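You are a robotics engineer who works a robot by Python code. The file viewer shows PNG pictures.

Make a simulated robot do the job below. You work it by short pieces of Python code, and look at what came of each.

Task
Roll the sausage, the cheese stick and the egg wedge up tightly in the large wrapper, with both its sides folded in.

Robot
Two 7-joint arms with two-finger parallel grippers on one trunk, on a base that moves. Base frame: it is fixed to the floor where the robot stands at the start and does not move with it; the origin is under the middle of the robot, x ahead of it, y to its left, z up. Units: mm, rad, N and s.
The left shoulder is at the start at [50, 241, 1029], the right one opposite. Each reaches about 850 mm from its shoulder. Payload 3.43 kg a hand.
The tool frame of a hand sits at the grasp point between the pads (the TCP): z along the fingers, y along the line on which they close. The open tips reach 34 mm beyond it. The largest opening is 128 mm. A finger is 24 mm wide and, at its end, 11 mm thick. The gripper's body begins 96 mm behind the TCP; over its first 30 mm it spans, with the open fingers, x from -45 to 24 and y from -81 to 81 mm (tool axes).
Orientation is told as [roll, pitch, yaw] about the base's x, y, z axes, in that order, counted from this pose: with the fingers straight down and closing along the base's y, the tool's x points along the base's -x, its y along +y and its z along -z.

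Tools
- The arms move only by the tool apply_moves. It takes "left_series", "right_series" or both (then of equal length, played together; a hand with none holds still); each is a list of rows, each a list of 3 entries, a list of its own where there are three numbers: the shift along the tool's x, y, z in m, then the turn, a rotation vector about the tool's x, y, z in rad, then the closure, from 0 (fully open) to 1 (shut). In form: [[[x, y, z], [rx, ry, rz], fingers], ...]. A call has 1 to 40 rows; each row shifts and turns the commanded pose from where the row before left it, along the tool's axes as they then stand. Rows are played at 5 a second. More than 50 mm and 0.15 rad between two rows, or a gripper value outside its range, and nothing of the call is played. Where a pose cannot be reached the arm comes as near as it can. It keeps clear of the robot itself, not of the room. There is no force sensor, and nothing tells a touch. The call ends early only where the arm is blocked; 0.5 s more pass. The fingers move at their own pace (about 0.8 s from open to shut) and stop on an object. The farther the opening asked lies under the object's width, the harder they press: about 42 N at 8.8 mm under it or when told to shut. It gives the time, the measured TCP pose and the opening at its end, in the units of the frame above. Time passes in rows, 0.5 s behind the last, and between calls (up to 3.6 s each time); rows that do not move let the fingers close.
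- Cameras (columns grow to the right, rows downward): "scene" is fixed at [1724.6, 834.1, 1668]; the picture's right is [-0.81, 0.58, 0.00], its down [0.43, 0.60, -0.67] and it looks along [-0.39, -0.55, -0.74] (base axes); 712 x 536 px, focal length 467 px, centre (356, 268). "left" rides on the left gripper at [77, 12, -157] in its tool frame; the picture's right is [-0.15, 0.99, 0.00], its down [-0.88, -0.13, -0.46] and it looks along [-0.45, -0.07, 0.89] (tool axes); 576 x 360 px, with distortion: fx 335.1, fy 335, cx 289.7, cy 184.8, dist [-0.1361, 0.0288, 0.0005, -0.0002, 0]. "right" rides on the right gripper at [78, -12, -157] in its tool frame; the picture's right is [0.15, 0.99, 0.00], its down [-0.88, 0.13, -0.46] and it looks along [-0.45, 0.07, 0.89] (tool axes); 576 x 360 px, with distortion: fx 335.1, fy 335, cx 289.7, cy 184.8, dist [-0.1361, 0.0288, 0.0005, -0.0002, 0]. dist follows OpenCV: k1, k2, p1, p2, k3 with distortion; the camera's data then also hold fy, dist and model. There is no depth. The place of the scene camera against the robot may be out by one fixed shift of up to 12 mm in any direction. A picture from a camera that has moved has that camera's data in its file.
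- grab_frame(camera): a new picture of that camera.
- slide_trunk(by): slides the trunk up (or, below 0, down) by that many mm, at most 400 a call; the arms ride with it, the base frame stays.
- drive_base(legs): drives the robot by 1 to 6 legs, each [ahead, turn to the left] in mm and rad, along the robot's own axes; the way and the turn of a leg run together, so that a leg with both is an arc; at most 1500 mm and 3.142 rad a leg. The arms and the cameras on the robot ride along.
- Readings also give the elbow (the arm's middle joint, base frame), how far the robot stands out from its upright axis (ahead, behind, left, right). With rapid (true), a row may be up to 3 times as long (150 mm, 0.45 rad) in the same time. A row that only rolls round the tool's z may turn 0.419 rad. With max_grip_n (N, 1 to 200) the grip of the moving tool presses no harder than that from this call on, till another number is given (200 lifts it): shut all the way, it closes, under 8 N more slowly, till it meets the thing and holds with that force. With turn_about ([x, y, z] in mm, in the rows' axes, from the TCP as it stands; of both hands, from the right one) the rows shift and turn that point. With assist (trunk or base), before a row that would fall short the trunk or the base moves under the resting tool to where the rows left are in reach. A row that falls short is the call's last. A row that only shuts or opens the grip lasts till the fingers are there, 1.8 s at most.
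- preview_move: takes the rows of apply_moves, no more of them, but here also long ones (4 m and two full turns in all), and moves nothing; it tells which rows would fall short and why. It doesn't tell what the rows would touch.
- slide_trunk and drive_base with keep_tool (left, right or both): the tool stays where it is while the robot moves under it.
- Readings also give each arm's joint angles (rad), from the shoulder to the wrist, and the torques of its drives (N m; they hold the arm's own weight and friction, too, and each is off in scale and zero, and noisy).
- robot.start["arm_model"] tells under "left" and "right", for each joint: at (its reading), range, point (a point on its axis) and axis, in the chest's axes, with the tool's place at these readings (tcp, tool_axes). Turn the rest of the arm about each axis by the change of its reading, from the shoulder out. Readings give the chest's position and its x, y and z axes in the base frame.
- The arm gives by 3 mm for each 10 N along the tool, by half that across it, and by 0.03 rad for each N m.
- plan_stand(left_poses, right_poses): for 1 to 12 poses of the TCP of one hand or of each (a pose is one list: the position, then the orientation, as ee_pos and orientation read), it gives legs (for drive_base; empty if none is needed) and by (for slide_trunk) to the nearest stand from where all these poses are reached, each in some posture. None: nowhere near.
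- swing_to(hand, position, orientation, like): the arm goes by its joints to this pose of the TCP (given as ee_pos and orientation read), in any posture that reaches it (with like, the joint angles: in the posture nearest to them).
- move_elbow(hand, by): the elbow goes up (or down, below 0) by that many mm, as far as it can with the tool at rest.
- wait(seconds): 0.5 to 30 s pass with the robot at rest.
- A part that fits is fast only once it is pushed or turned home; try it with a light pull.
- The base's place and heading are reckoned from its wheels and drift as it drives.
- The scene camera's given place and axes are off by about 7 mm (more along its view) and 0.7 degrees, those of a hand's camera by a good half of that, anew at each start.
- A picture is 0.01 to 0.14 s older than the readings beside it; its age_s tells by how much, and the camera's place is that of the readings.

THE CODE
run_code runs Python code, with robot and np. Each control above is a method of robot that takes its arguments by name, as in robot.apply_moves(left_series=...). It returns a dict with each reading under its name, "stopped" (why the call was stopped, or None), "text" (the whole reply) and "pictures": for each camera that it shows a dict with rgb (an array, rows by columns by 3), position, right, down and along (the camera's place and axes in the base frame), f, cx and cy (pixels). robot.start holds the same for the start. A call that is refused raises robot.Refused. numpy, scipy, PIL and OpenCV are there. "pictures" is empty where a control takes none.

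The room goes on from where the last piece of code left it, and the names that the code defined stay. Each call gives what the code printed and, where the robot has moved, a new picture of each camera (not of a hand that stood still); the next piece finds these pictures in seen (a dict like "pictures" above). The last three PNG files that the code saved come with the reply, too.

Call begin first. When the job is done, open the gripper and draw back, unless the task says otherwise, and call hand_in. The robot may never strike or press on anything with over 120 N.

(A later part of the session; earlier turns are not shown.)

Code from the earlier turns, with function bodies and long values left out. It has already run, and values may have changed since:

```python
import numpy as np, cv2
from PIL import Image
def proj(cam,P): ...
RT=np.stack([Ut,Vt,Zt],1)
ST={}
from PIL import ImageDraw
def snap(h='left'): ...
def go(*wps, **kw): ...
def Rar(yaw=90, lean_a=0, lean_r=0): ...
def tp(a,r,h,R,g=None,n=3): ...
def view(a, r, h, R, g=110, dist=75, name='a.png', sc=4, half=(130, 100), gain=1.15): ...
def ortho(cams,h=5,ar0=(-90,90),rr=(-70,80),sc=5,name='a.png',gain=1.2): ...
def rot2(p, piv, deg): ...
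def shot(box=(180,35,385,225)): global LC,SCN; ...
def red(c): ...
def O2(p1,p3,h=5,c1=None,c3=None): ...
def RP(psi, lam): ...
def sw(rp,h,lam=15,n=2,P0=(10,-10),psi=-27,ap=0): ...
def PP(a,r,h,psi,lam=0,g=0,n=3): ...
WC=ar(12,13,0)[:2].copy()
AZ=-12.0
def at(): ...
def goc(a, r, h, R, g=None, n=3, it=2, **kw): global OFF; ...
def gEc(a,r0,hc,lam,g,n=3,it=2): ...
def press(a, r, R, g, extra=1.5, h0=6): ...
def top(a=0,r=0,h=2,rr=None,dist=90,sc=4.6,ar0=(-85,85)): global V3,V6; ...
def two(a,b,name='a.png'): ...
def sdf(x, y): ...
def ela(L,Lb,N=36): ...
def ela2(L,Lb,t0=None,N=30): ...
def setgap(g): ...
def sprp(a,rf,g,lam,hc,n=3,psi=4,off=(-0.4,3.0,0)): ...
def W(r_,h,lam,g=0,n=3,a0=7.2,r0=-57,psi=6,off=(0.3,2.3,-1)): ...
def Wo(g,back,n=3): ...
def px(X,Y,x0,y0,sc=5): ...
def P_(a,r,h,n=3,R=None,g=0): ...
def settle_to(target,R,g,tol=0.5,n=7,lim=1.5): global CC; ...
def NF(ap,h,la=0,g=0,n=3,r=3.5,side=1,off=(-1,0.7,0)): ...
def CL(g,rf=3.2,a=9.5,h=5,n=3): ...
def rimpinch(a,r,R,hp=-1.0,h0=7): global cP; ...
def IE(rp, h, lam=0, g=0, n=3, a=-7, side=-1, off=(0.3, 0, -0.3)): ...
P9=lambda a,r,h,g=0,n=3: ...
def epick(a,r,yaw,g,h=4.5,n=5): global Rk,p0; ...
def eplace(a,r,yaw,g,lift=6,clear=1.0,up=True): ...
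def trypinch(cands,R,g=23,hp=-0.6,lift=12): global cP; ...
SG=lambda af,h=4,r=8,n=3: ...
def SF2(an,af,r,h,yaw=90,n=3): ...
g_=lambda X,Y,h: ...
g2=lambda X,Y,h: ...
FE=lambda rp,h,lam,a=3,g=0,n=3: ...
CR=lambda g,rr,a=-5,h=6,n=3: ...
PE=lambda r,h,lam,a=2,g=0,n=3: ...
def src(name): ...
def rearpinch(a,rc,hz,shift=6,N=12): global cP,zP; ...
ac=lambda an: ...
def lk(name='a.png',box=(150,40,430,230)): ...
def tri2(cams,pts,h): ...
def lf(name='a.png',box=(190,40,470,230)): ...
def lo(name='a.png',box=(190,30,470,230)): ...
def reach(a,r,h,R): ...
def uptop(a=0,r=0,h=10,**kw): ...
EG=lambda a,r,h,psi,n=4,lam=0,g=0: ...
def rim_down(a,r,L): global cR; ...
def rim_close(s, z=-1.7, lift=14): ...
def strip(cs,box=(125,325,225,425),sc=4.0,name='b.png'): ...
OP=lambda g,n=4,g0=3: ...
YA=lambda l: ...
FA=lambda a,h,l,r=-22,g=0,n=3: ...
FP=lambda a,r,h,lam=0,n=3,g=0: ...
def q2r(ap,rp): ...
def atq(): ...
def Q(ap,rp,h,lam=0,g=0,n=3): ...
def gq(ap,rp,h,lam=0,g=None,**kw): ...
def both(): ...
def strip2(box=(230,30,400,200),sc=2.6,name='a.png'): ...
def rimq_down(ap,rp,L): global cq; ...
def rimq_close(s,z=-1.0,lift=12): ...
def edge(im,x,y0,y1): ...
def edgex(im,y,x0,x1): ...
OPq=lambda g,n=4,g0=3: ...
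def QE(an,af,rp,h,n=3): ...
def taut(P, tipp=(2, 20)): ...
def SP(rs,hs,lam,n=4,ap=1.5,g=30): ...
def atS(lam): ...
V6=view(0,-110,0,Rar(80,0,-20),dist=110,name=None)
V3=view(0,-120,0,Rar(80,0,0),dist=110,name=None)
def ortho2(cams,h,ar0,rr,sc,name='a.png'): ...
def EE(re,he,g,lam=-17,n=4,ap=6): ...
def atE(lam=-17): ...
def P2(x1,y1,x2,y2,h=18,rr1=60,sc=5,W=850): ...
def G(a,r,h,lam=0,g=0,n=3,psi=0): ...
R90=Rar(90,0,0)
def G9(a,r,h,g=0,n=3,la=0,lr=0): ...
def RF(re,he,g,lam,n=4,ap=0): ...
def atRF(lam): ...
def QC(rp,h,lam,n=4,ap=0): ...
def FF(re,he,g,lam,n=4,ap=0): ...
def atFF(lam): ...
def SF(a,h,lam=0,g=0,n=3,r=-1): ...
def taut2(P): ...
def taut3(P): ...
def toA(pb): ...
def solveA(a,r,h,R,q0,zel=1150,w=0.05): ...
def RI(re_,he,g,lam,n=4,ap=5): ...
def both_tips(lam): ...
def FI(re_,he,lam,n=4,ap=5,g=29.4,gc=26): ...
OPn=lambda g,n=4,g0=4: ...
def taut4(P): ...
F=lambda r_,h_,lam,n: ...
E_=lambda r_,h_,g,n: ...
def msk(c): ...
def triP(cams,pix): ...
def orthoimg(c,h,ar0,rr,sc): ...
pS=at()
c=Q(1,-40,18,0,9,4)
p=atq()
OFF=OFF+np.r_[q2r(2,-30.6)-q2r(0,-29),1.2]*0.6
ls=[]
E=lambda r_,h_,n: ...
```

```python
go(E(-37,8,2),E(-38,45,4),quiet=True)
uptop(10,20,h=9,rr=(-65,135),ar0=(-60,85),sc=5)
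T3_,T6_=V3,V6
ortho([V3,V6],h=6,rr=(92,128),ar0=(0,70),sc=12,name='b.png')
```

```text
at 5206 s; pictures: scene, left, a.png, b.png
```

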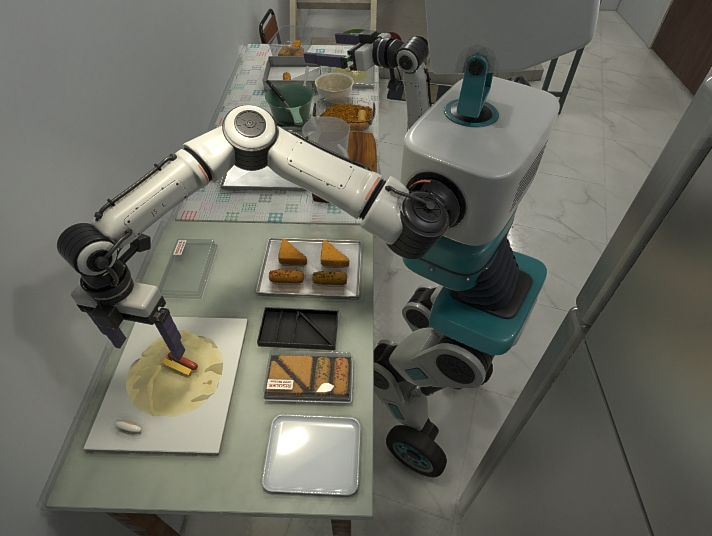

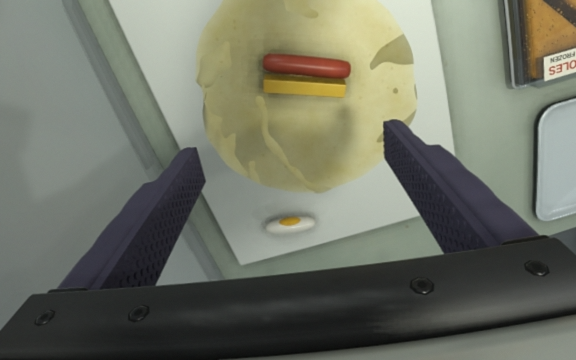

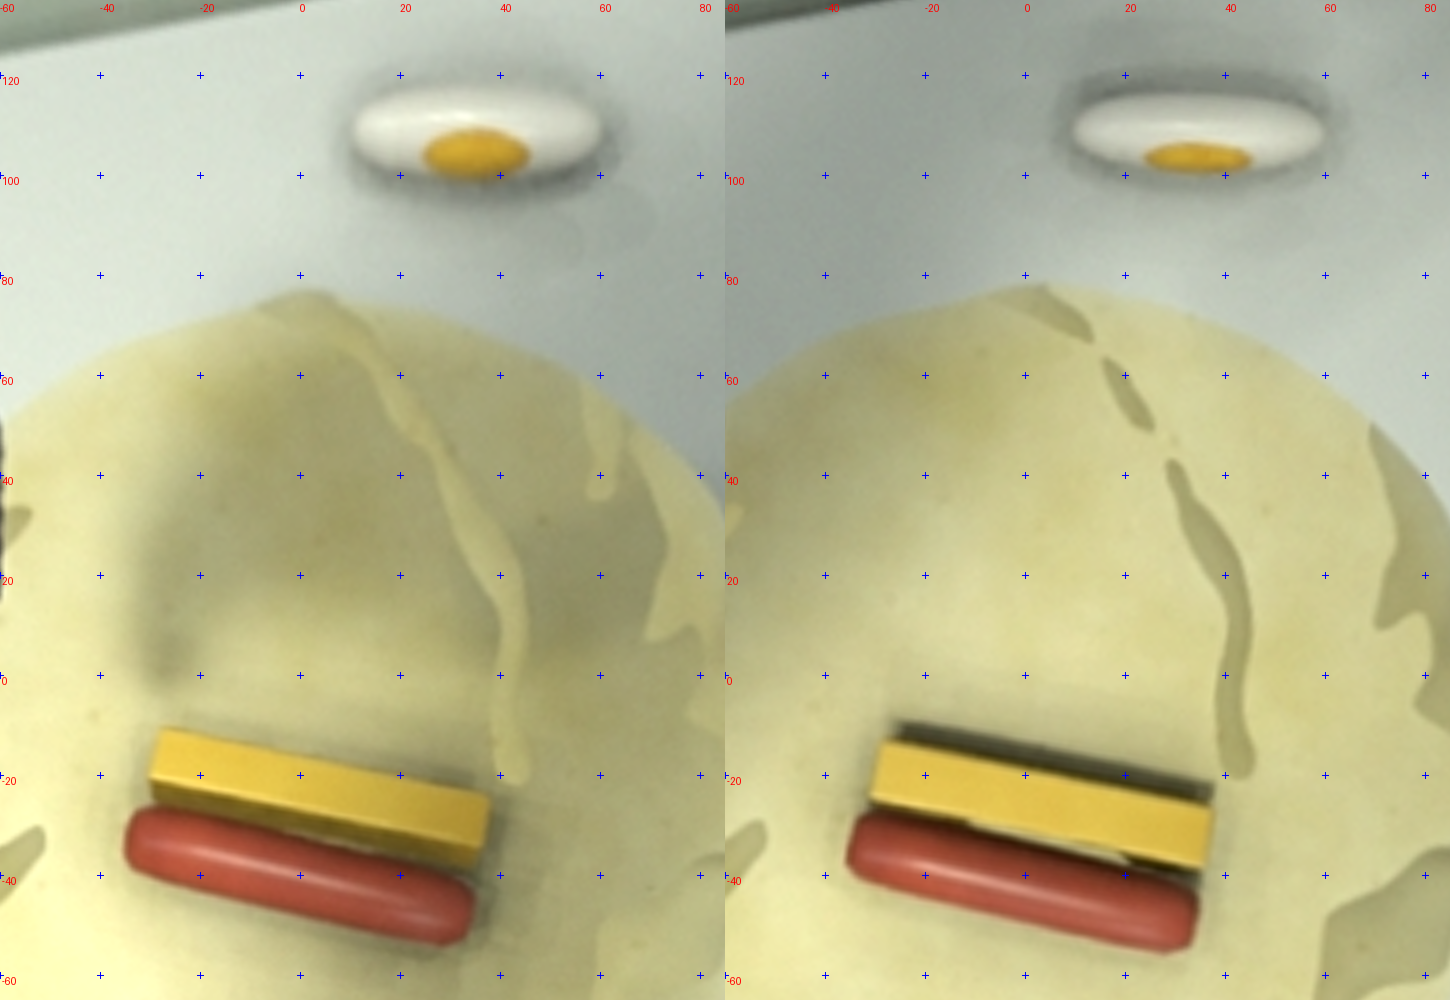

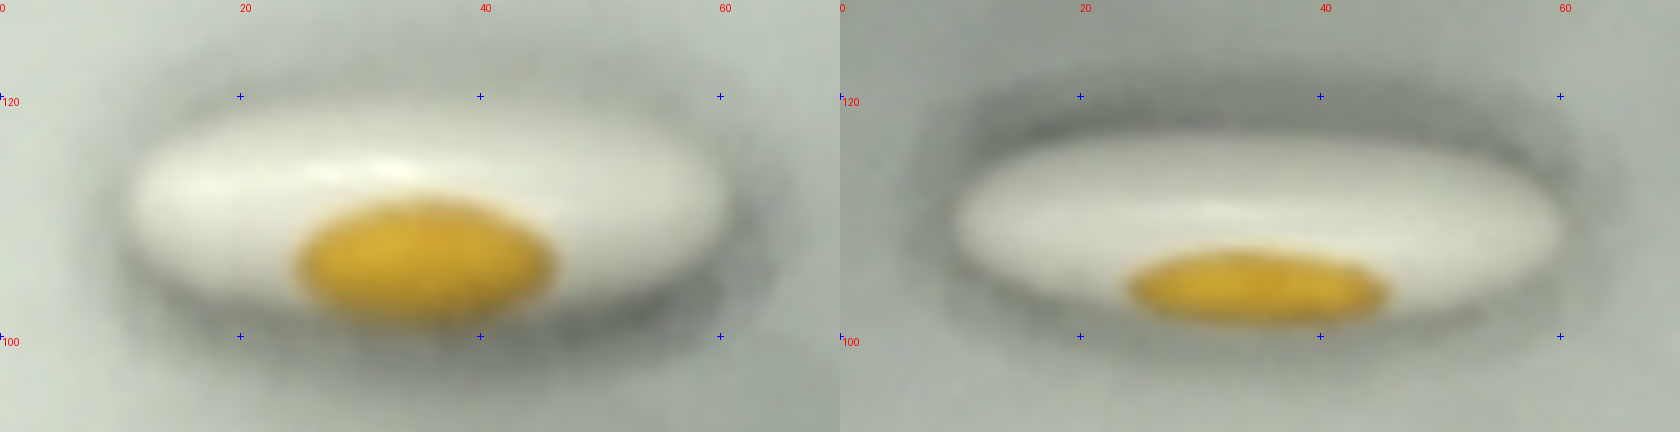

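```python
go(tp(35,109,85,R90,40,5),quiet=True,max_grip_n=200,astep=0.14)
go(tp(35,109,55,RP(0,-9),30,7),quiet=True,astep=0.14);setgap(28);print(ST['left_elbow'])
goc(35,108.7,28,RP(0,-9),28,n=3,it=2)
goc(35,108.7,14,RP(0,-9),28,n=3,it=2)
cs=[];ls=[]
go(G(35,108.7,8,-9,28,3),G(35,108.7,5,-9,28,3),quiet=True);print(at());both()
go(G(35,108.7,4.2,-9,21,3),G(35,108.7,3.8,-9,17,3),quiet=True,max_grip_n=4)
go(G(35,108.7,3.8,-9,9,3),G(35,108.7,3.8,-9,9,4),quiet=True,max_grip_n=4);pE=at();print(pE,ST['left_finger_gap']);both()
go(G(35,108.7,10,-9,9,3),G(33,104,42,-9,9,4),quiet=True);print(at(),ST['left_finger_gap']);both()
strip(ls,box=(220,70,370,220),sc=3.8,name='a.png')
```

```text
gap set 28.2
[1603.1, 331.9, 1137.1]
at [ 35.3 109.1  27.5] off [6.7 5.6 3.7] gap 28.2
at [ 36.4 107.9  15.6] off [7.6 5.6 2.9] gap 28.2
[ 34.2 110.    5. ]
[ 33.9 108.5   4.3] 13.3
[ 31.6 103.7  42.7] 13.3
at 5222 s; pictures: scene, left, a.png
```

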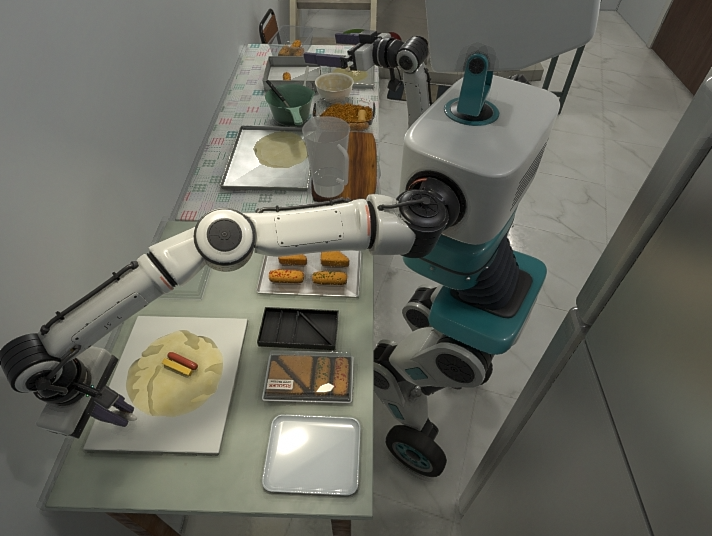

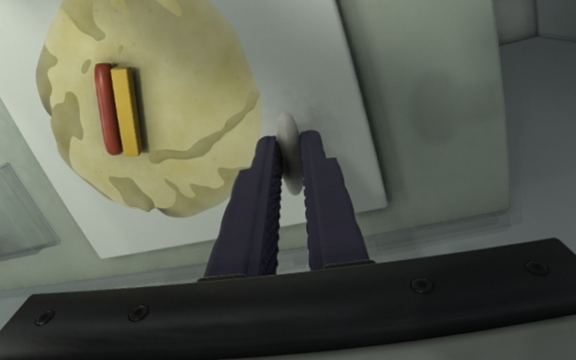

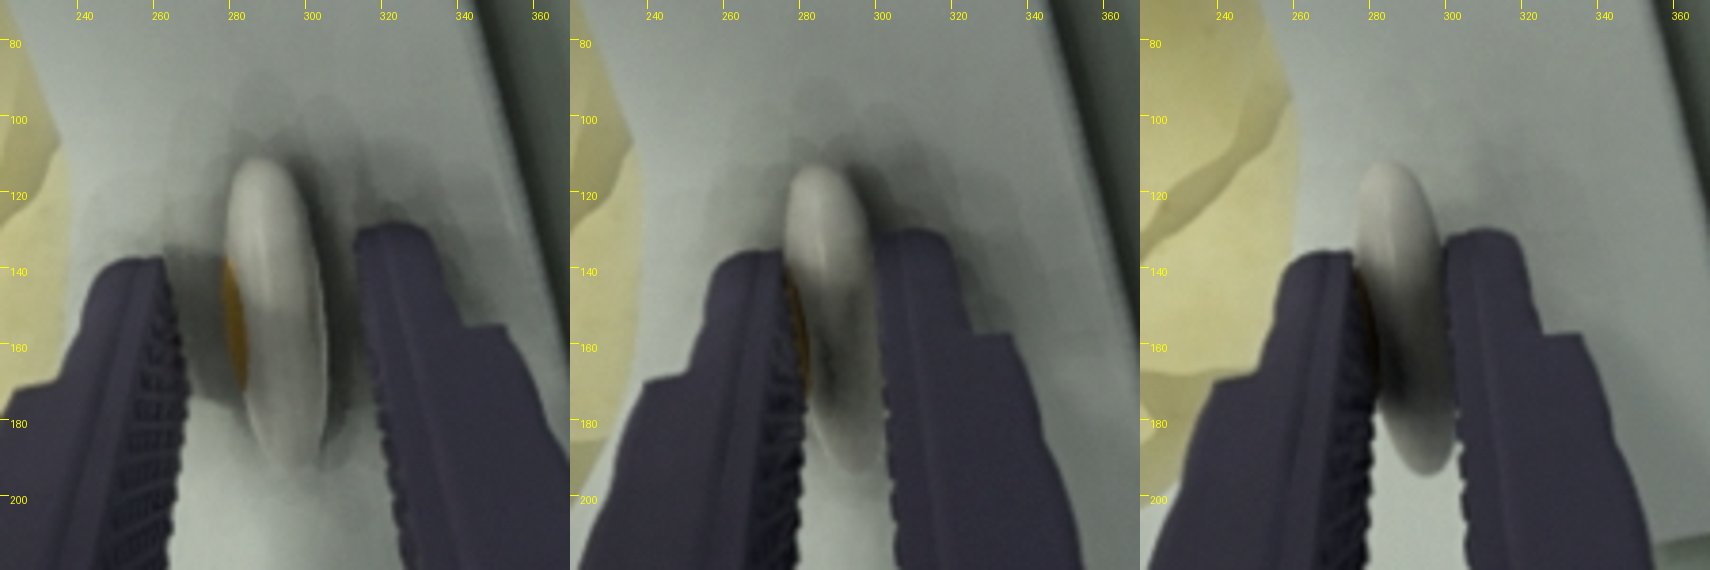

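```python
O=np.array([4.5,-16.5]);PSI=-12;L=-20
go(Q(0,-15,48,L,9,12),quiet=True);print(atq())
go(Q(0,-15,28,L,9,4),quiet=True);p=atq();OFF=OFF+np.r_[q2r(p[0],p[1])-q2r(0,-15),p[2]-28];print(p,OFF)
go(Q(0,-15,23,L,9,3),quiet=True);p=atq();OFF=OFF+0.7*np.r_[q2r(p[0],p[1])-q2r(0,-15),p[2]-23];print(p,OFF)
cs=[];ls=[];both()
go(Q(0,-15.3,19.5,L,9,3),Q(0,-15.3,17.3,L,9,3),quiet=True);print(atq(),ST['left_finger_gap']);both()
strip(ls,box=(220,70,370,220),sc=3.8,name='a.png');strip(cs,box=(140,320,230,410),name='b.png',sc=6)
```

```text
[ -0.6 -13.3  48.6]
[ -1.3 -14.7  27.8] [6.42 6.13 2.75]
[  0.6 -16.1  23.6] [6.67 5.29 3.17]
[  0.  -14.1  17.1] 13.3
at 5229 s; pictures: scene, left, a.png, b.png
```

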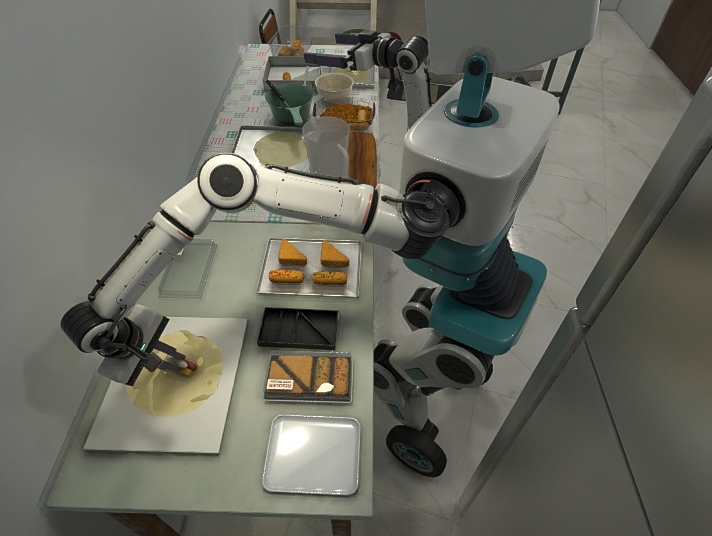

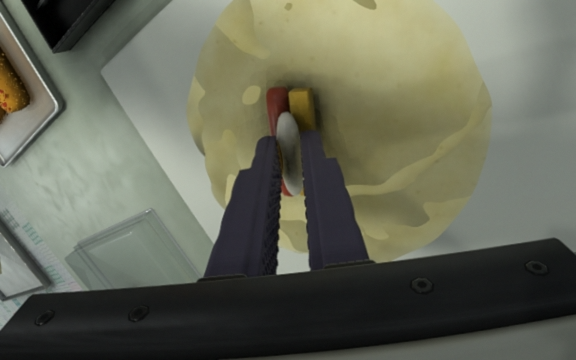

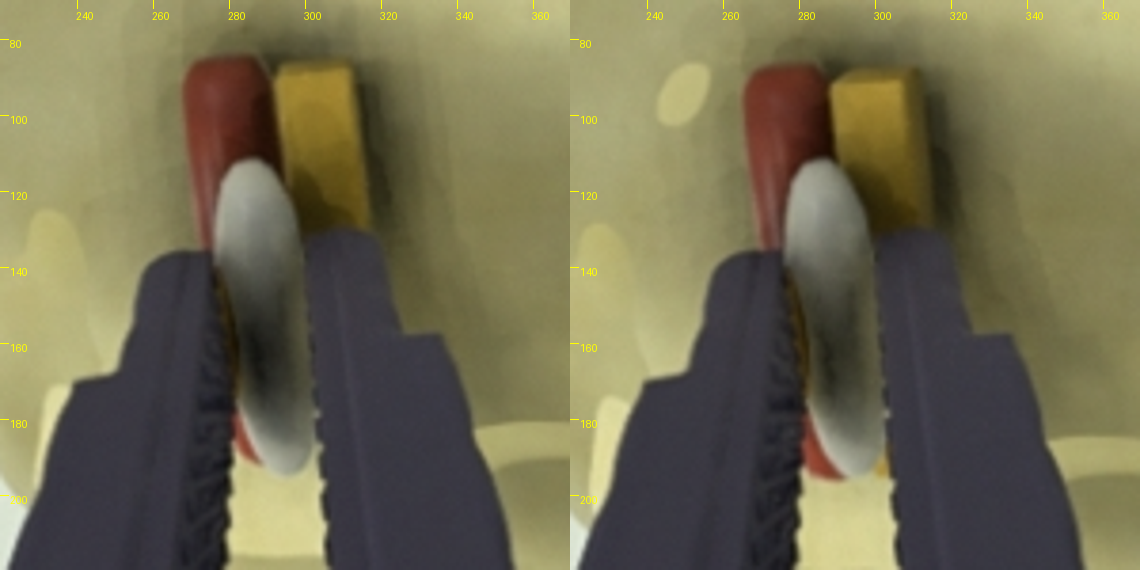

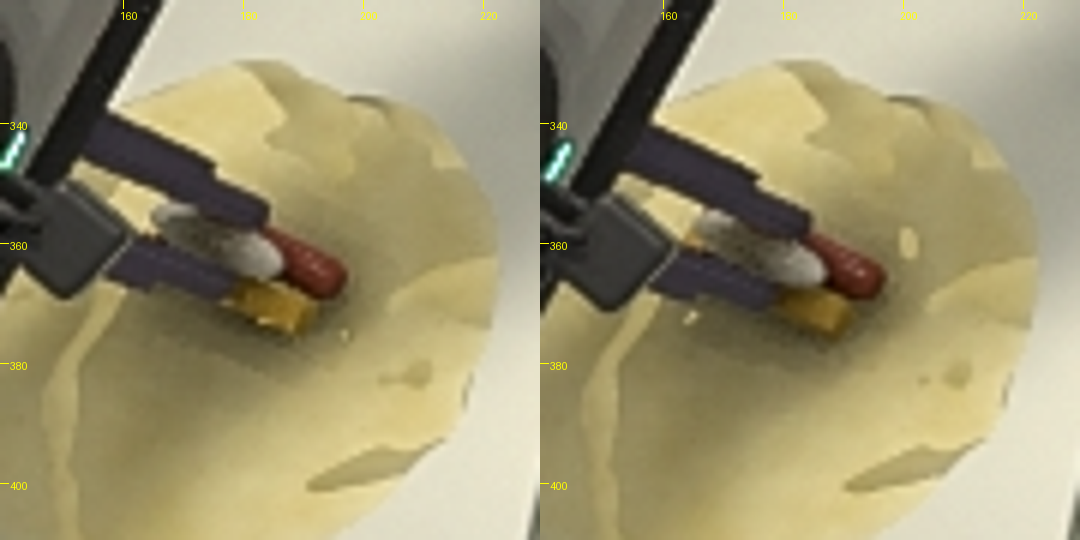

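```python
cs=[];ls=[]
go(Q(0,-16.3,18.3,L,9,3),quiet=True);print(atq());both()
go(Q(0,-17,19.3,L,18,3),Q(0,-17.5,20.3,L,22,3),Q(0,-17.5,20.3,L,22,2),quiet=True,max_grip_n=20);print(atq(),ST['left_finger_gap']);both()
go(Q(0,-14,30,L,26,4),Q(0,-8,50,L,26,3),quiet=True);both()
strip(ls,box=(220,70,370,220),sc=3.8,name='b.png')
uptop(4,-20,h=12,rr=(-75,15),ar0=(-55,65),sc=7)
```

```text
[  0.8 -15.7  17.5]
[ -0.  -16.3  19.9] 22.0
at 5241 s; pictures: scene, left, b.png, a.png
```

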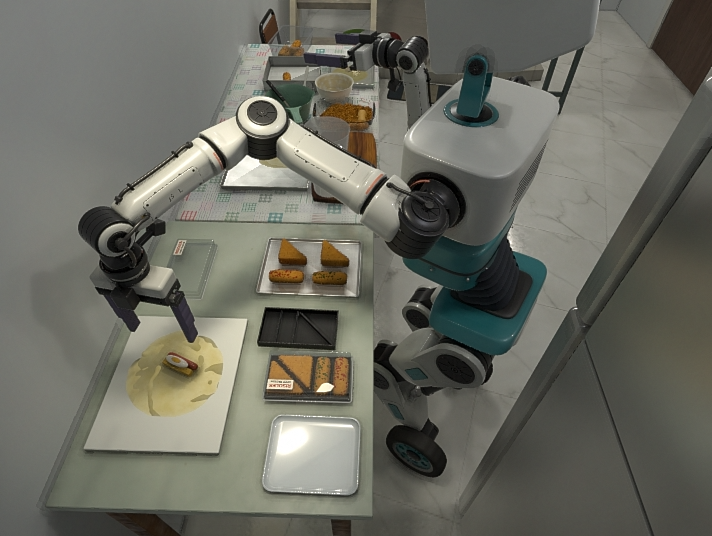

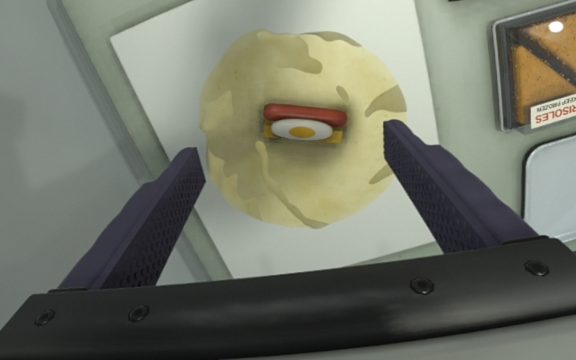

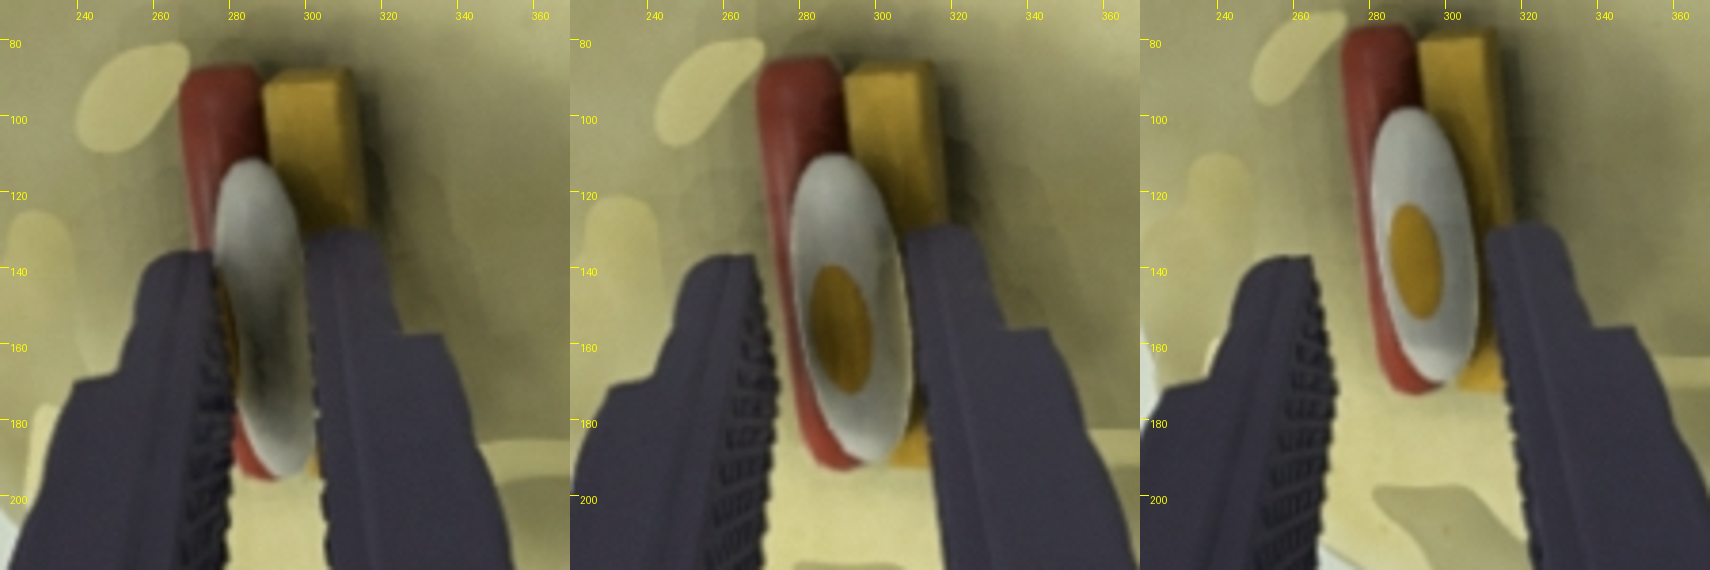

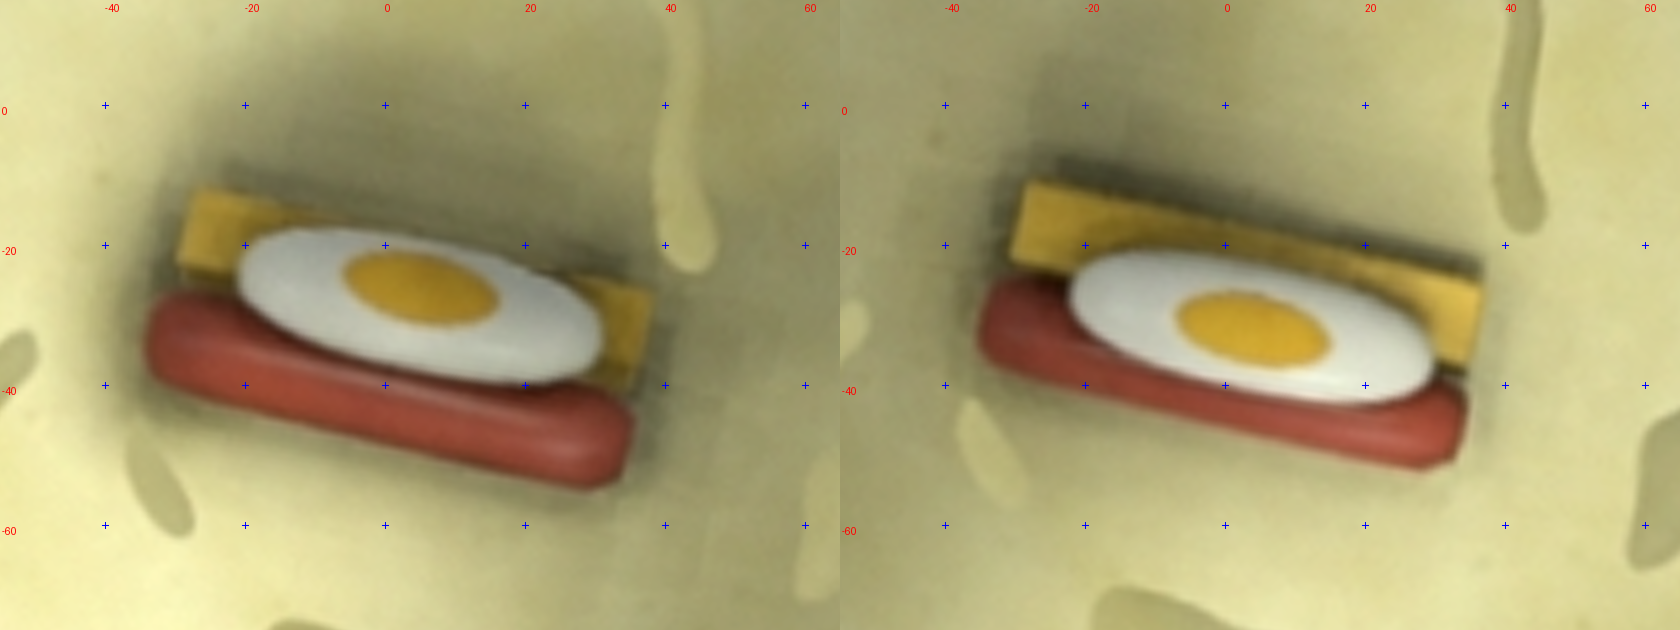

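```python
def orthoq(cams,h=1,ap=(-110,110),rp=(-110,110),sc=4,name='a.png',O_=None,psi=None,gain=1.2,step=20):
    O_=O if O_ is None else np.array(O_,float);t=np.radians(PSI if psi is None else psi)
    X,Y=np.meshgrid(np.arange(ap[0],ap[1],1/sc),np.arange(rp[1],rp[0],-1/sc))
    A=O_[0]+X*np.cos(t)-Y*np.sin(t);R_=O_[1]+X*np.sin(t)+Y*np.cos(t);t=np.radians(AZ)
    Pb=np.stack([WC[0]+A*np.cos(t)-R_*np.sin(t),WC[1]+A*np.sin(t)+R_*np.cos(t),0*A+793.2+h],-1).reshape(-1,3)@RT.T;out=[]
    for c in cams:
        uv=proj(c,Pb).astype(np.float32).reshape(*A.shape,2)
        I=Image.fromarray(cv2.remap(np.clip(c['rgb']*gain,0,255).astype(np.uint8),uv[...,0],uv[...,1],cv2.INTER_CUBIC));d=ImageDraw.Draw(I)
        for a in range(-140,141,step):
            for r in range(-160,161,step):
                x=(a-ap[0])*sc;y=(rp[1]-r)*sc;d.line([(x-3,y),(x+3,y)],fill='blue');d.line([(x,y-3),(x,y+3)],fill='blue')
                if a==0: d.text((2,y-5),str(r),fill='red')
            d.text(((a-ap[0])*sc-5,2),str(a),fill='red')
        out.append(I)
    I=Image.new('RGB',(sum(i.width for i in out),out[0].height));x=0
    for i in out: I.paste(i,(x,0));x+=i.width
    I.save(name)
V3b=view(4,-16,0,Rar(90,0,-12),g=127,dist=115,name=None)
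orthoq([V3,V3b],h=1.3,sc=4,psi=-12)
```

```text
at 5242 s; pictures: scene, left, a.png
```

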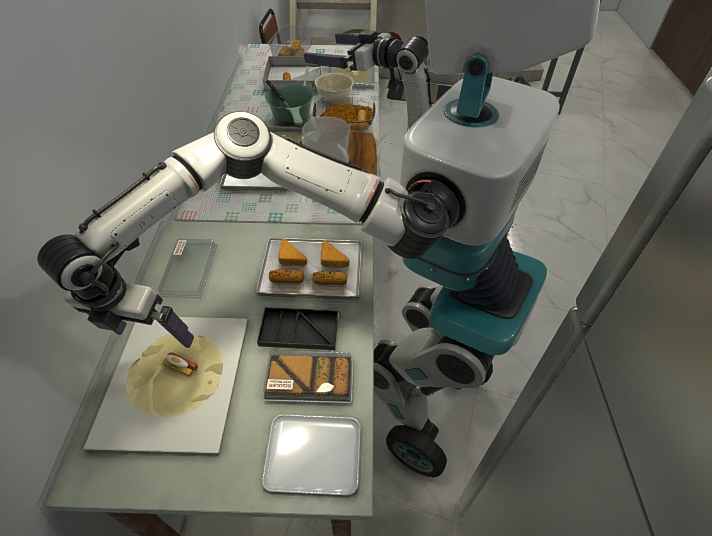

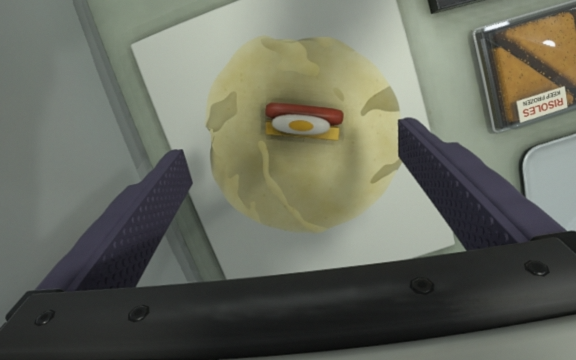

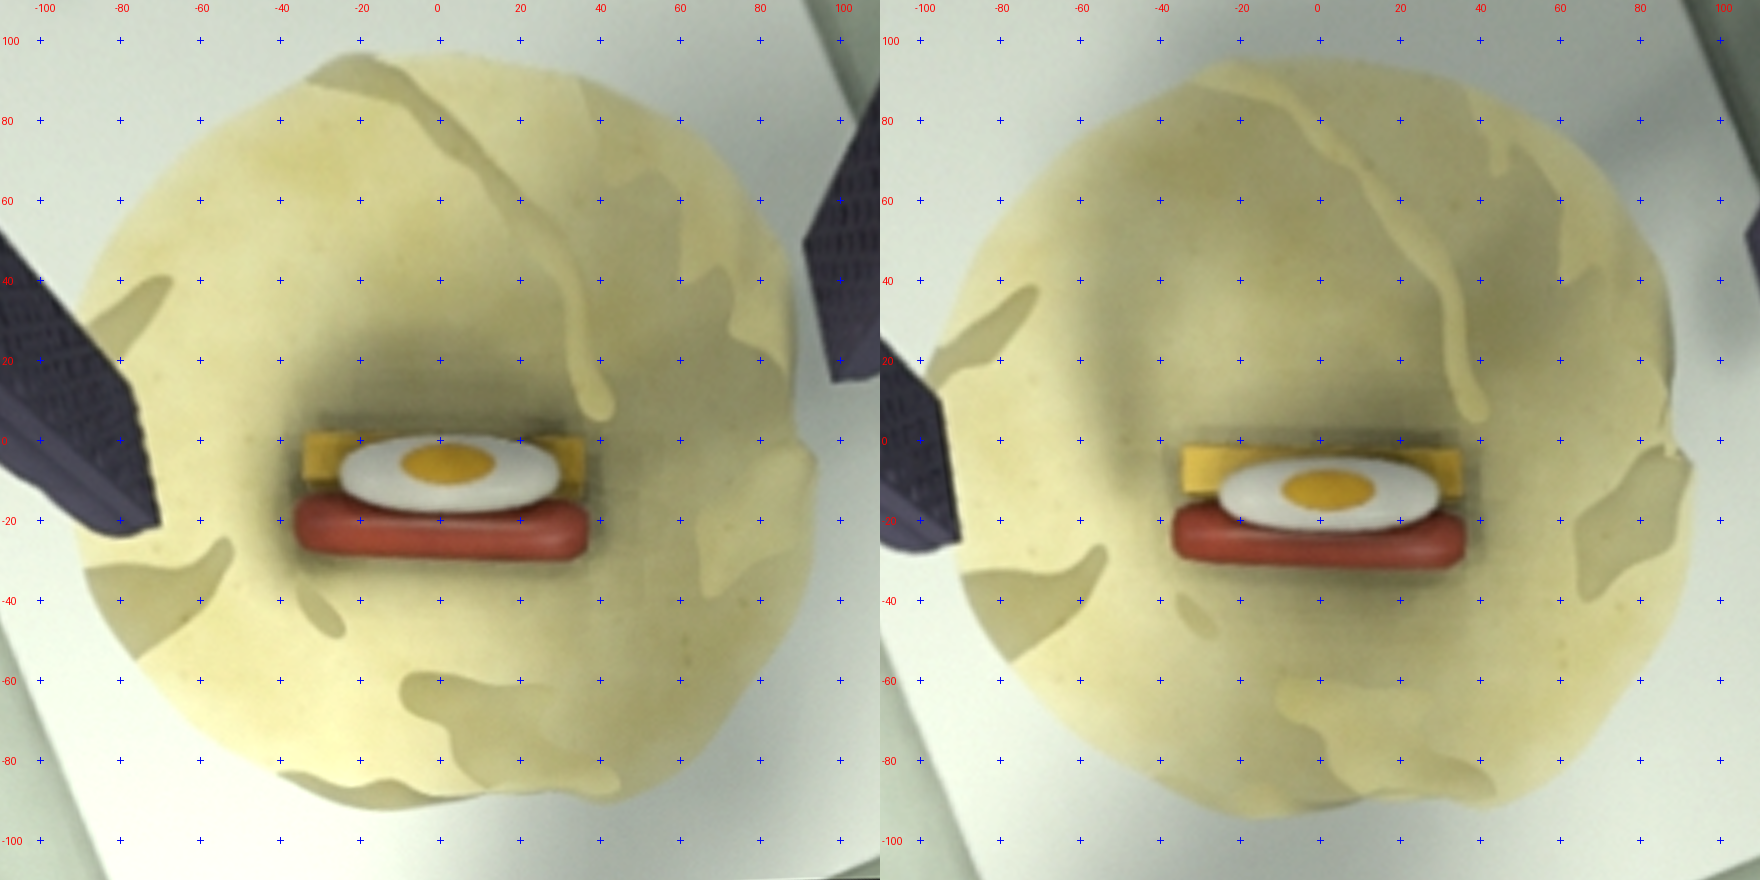

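```python
O=np.array([4.5,-16.5]);PSI=78
x=q2r(-18,-89)
go(tp(x[0],x[1],80,RP(PSI,3),30,6),quiet=True,max_grip_n=200,astep=0.14);print(ST['left_elbow'])
rimq_down(-18,-(93-3.5),3)
cs=[];ls=[];both()
rimq_close(1,z=-2);both()
strip(ls,box=(200,60,400,230),sc=4,name='a.png');strip(cs,box=(100,325,200,420),name='b.png',sc=6)
```

```text
[1495.9, 182.8, 1166.4]
gap set 22.9
at [ 88.1 -53.3  16. ] off [6.5 4.7 1.2] gap 22.9
 q [-18.6 -89.4  16. ]
at [ 87.6 -53.9   4.8] off [4.8 6.4 0.9] gap 22.9
 q [-19.3 -89.1   4.8]
down [-18.1 -90.8   0.7]
shut [-18.8 -83.1   0.6] 1.8
up [-18.6 -80.2  13.2] 1.8
at 5257 s; pictures: scene, left, a.png, b.png
```

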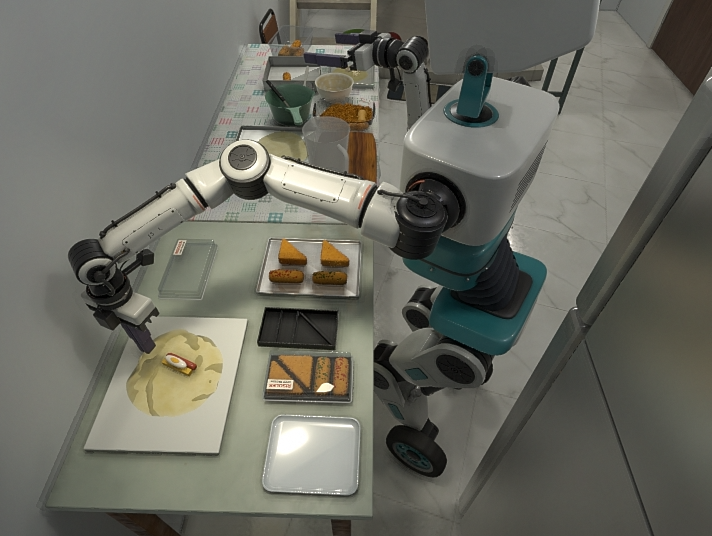

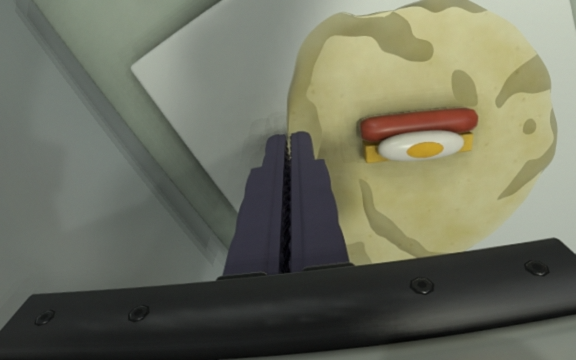

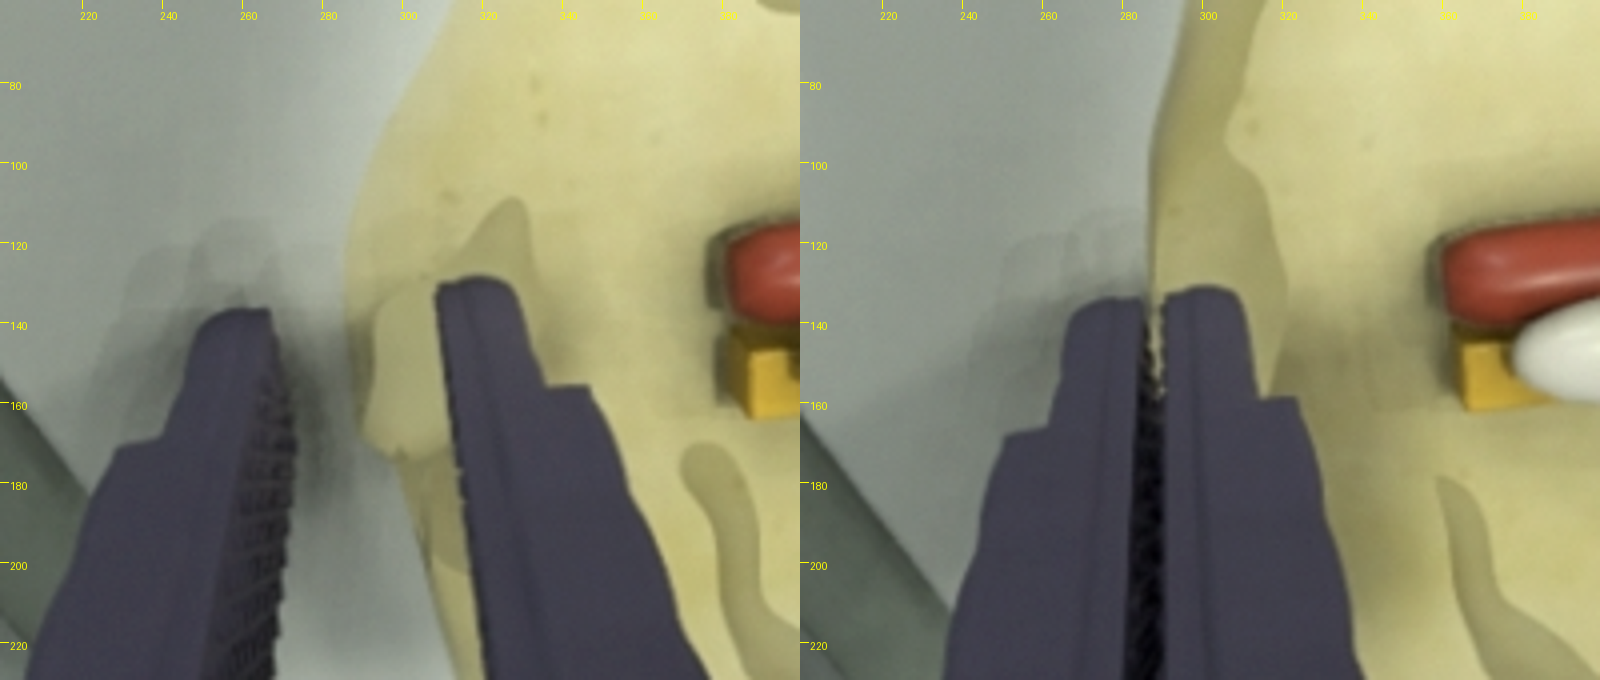

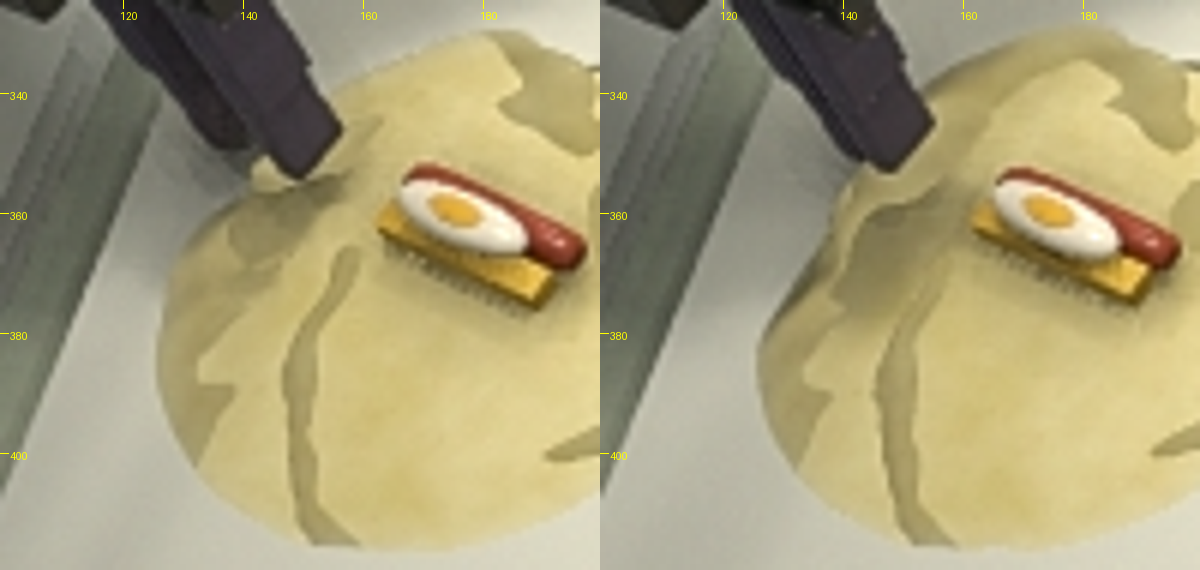

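```python
def SF(a,h,lam=0,g=0,n=3,r=-18): return Q(r,-a,h,lam,g,n)
def atS_(): p=atq();return [-p[1],p[0],p[2],ST['left_finger_gap']]
cs=[];ls=[]
go(SF(78,21,-2),SF(70,33,-5),SF(58,42,-9),SF(44,46,-12),quiet=True,max_grip_n=15);print(atS_());both()
go(SF(31,45,-15),SF(20,39,-15),quiet=True);print(atS_());both()
go(SF(13,32,-14),SF(9,28,-12),quiet=True);print(atS_());both()
strip(ls,box=(190,30,410,250),sc=2.7,name='a.png');strip(cs,box=(120,320,230,425),name='b.png',sc=5.2)
```

```text
[np.float64(45.9), np.float64(-17.4), np.float64(48.6), 1.4]
[np.float64(21.1), np.float64(-18.1), np.float64(40.8), 1.4]
[np.float64(12.0), np.float64(-17.1), np.float64(30.1), 1.4]
at 5263 s; pictures: scene, left, a.png, b.png
```

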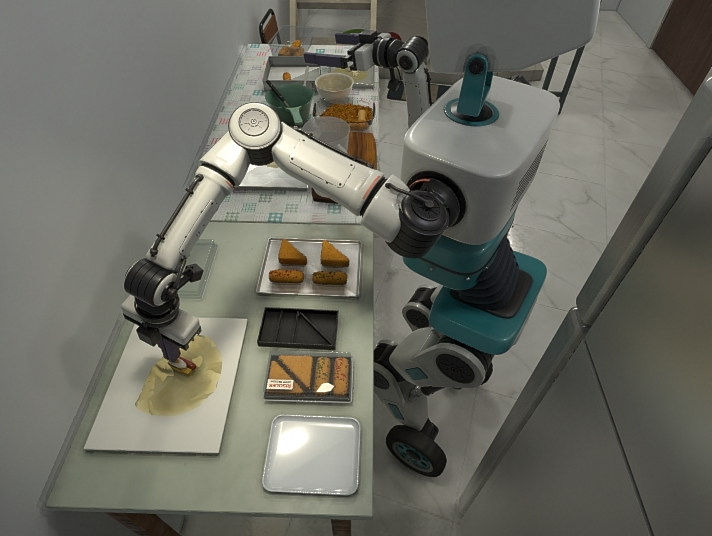

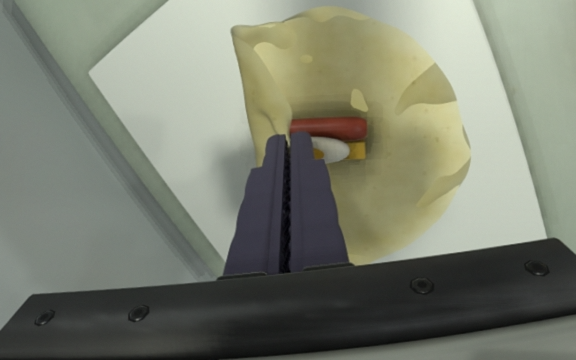

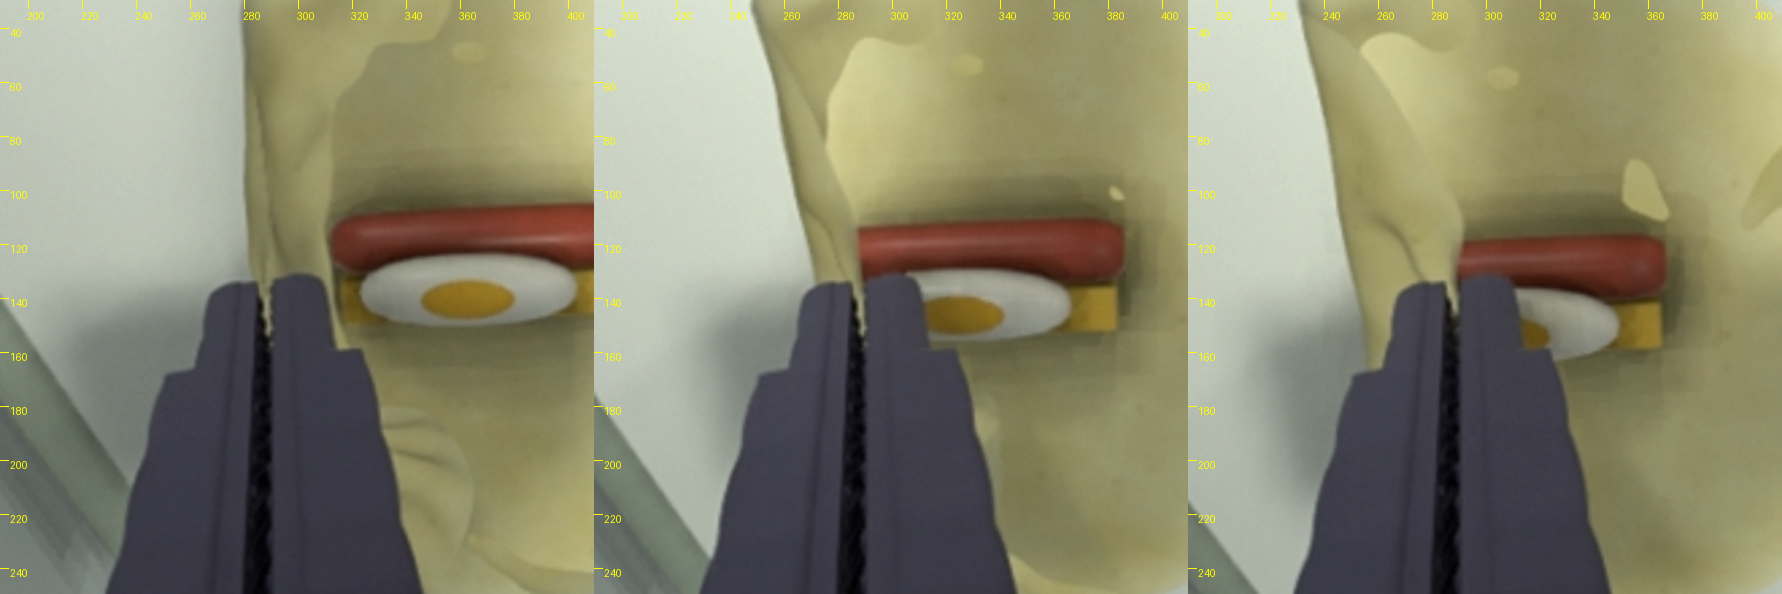

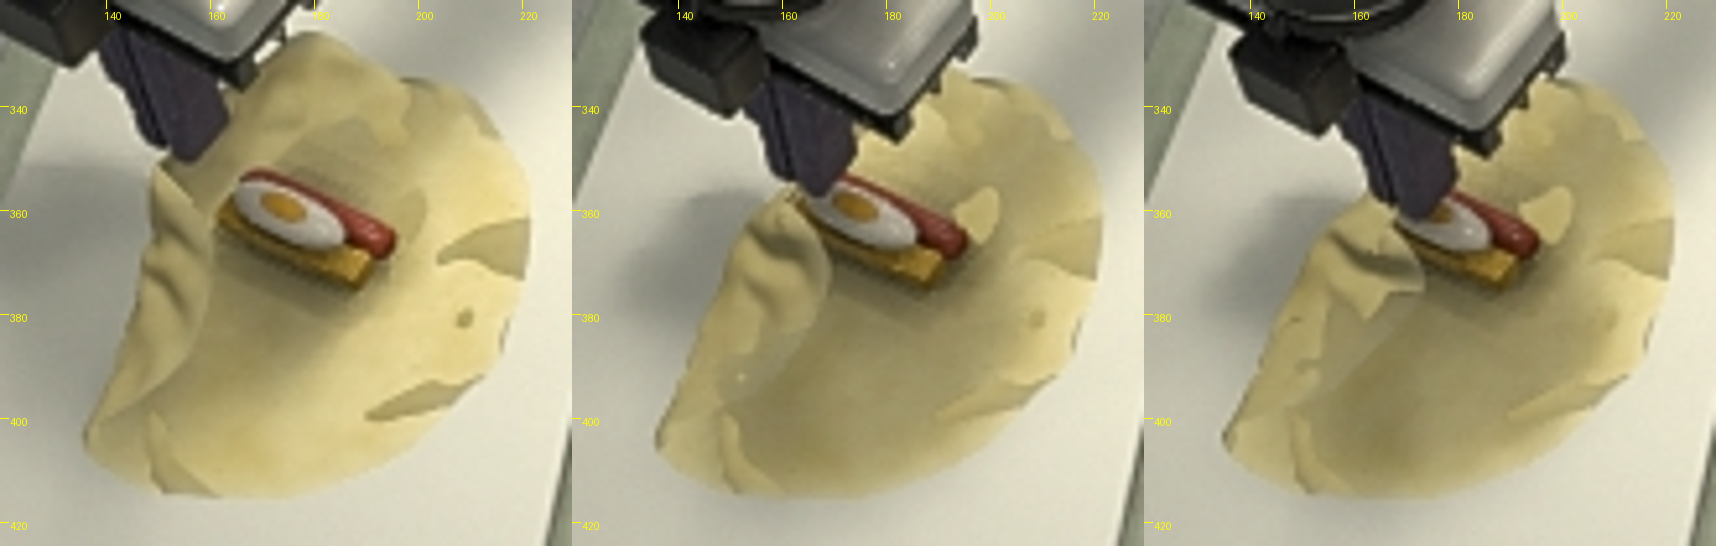

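```python
orthoq([snap(),cs[-1]],h=6,ap=(-30,90),rp=(-110,110),sc=4.5,psi=-12)
```

```text
at 5264 s; pictures: a.png
```

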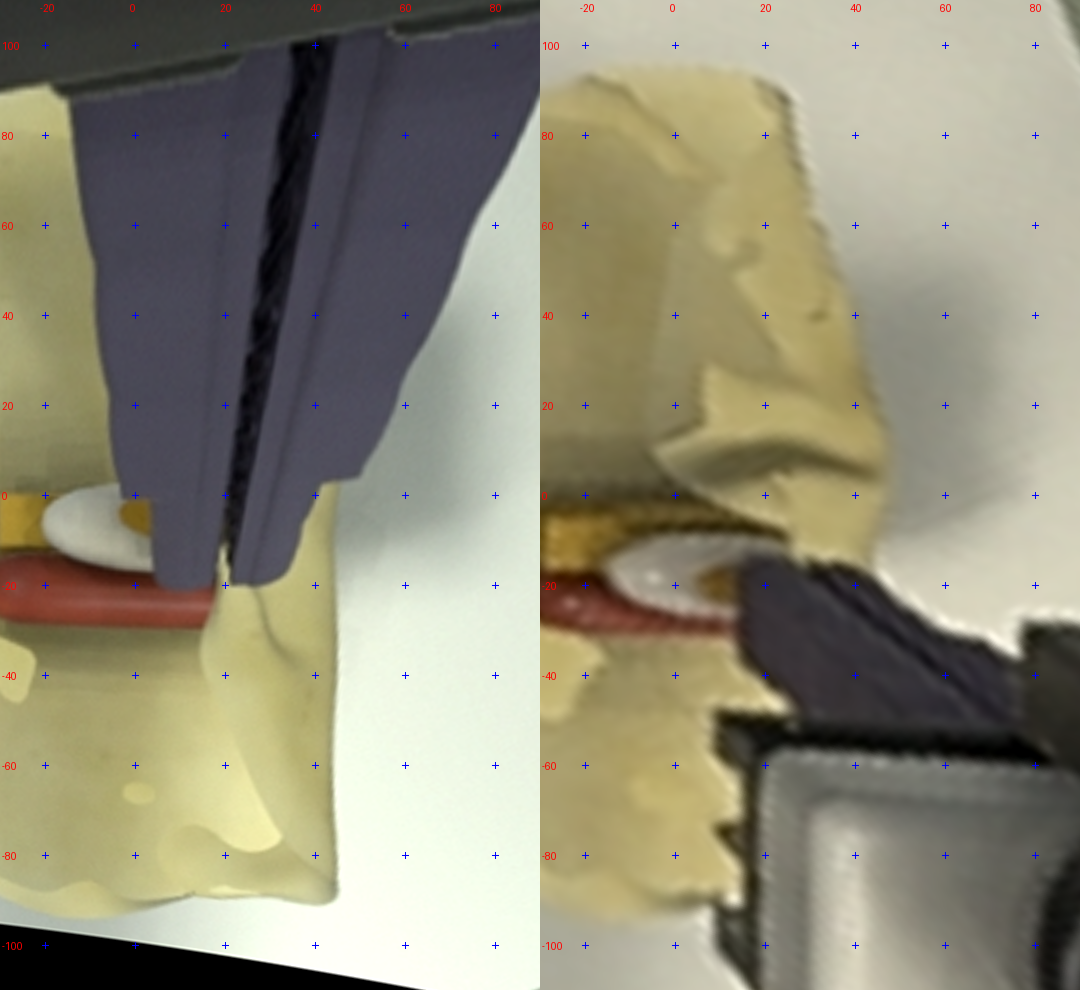

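```python
def SFy(a,h,lam=0,g=0,n=3,r=-18,dy=0):
    x=q2r(r,-a);return tp(x[0]-OFF[0],x[1]-OFF[1],h-OFF[2],RP(PSI+dy,lam),g,n)
cs=[];ls=[]
go(SFy(5,25.5,-8,0,4,-15,-6),quiet=True);print(np.round(atS_(),1));both()
go(SFy(1,25.5,-4,12,4,-15,-6),SFy(1,25.5,-4,12,3,-15,-6),quiet=True,max_grip_n=200);print(np.round(atS_(),1));both()
go(SFy(1,34,-4,12,4,-15,-6),SFy(1,55,0,12,3,-15,-6),quiet=True);both()
strip(ls,box=(190,30,410,250),sc=2.7,name='b.png');strip(cs,box=(120,320,230,425),name='c.png',sc=5.2)
uptop(4,-16,h=8);orthoq([V3,V6],h=8,ap=(-105,65),sc=4.4,psi=-12)
```

```text
[  5.4 -15.   27.1   1.4]
[  3.4 -12.9  27.8  12.2]
at 5273 s; pictures: scene, left, b.png, c.png, a.png
```

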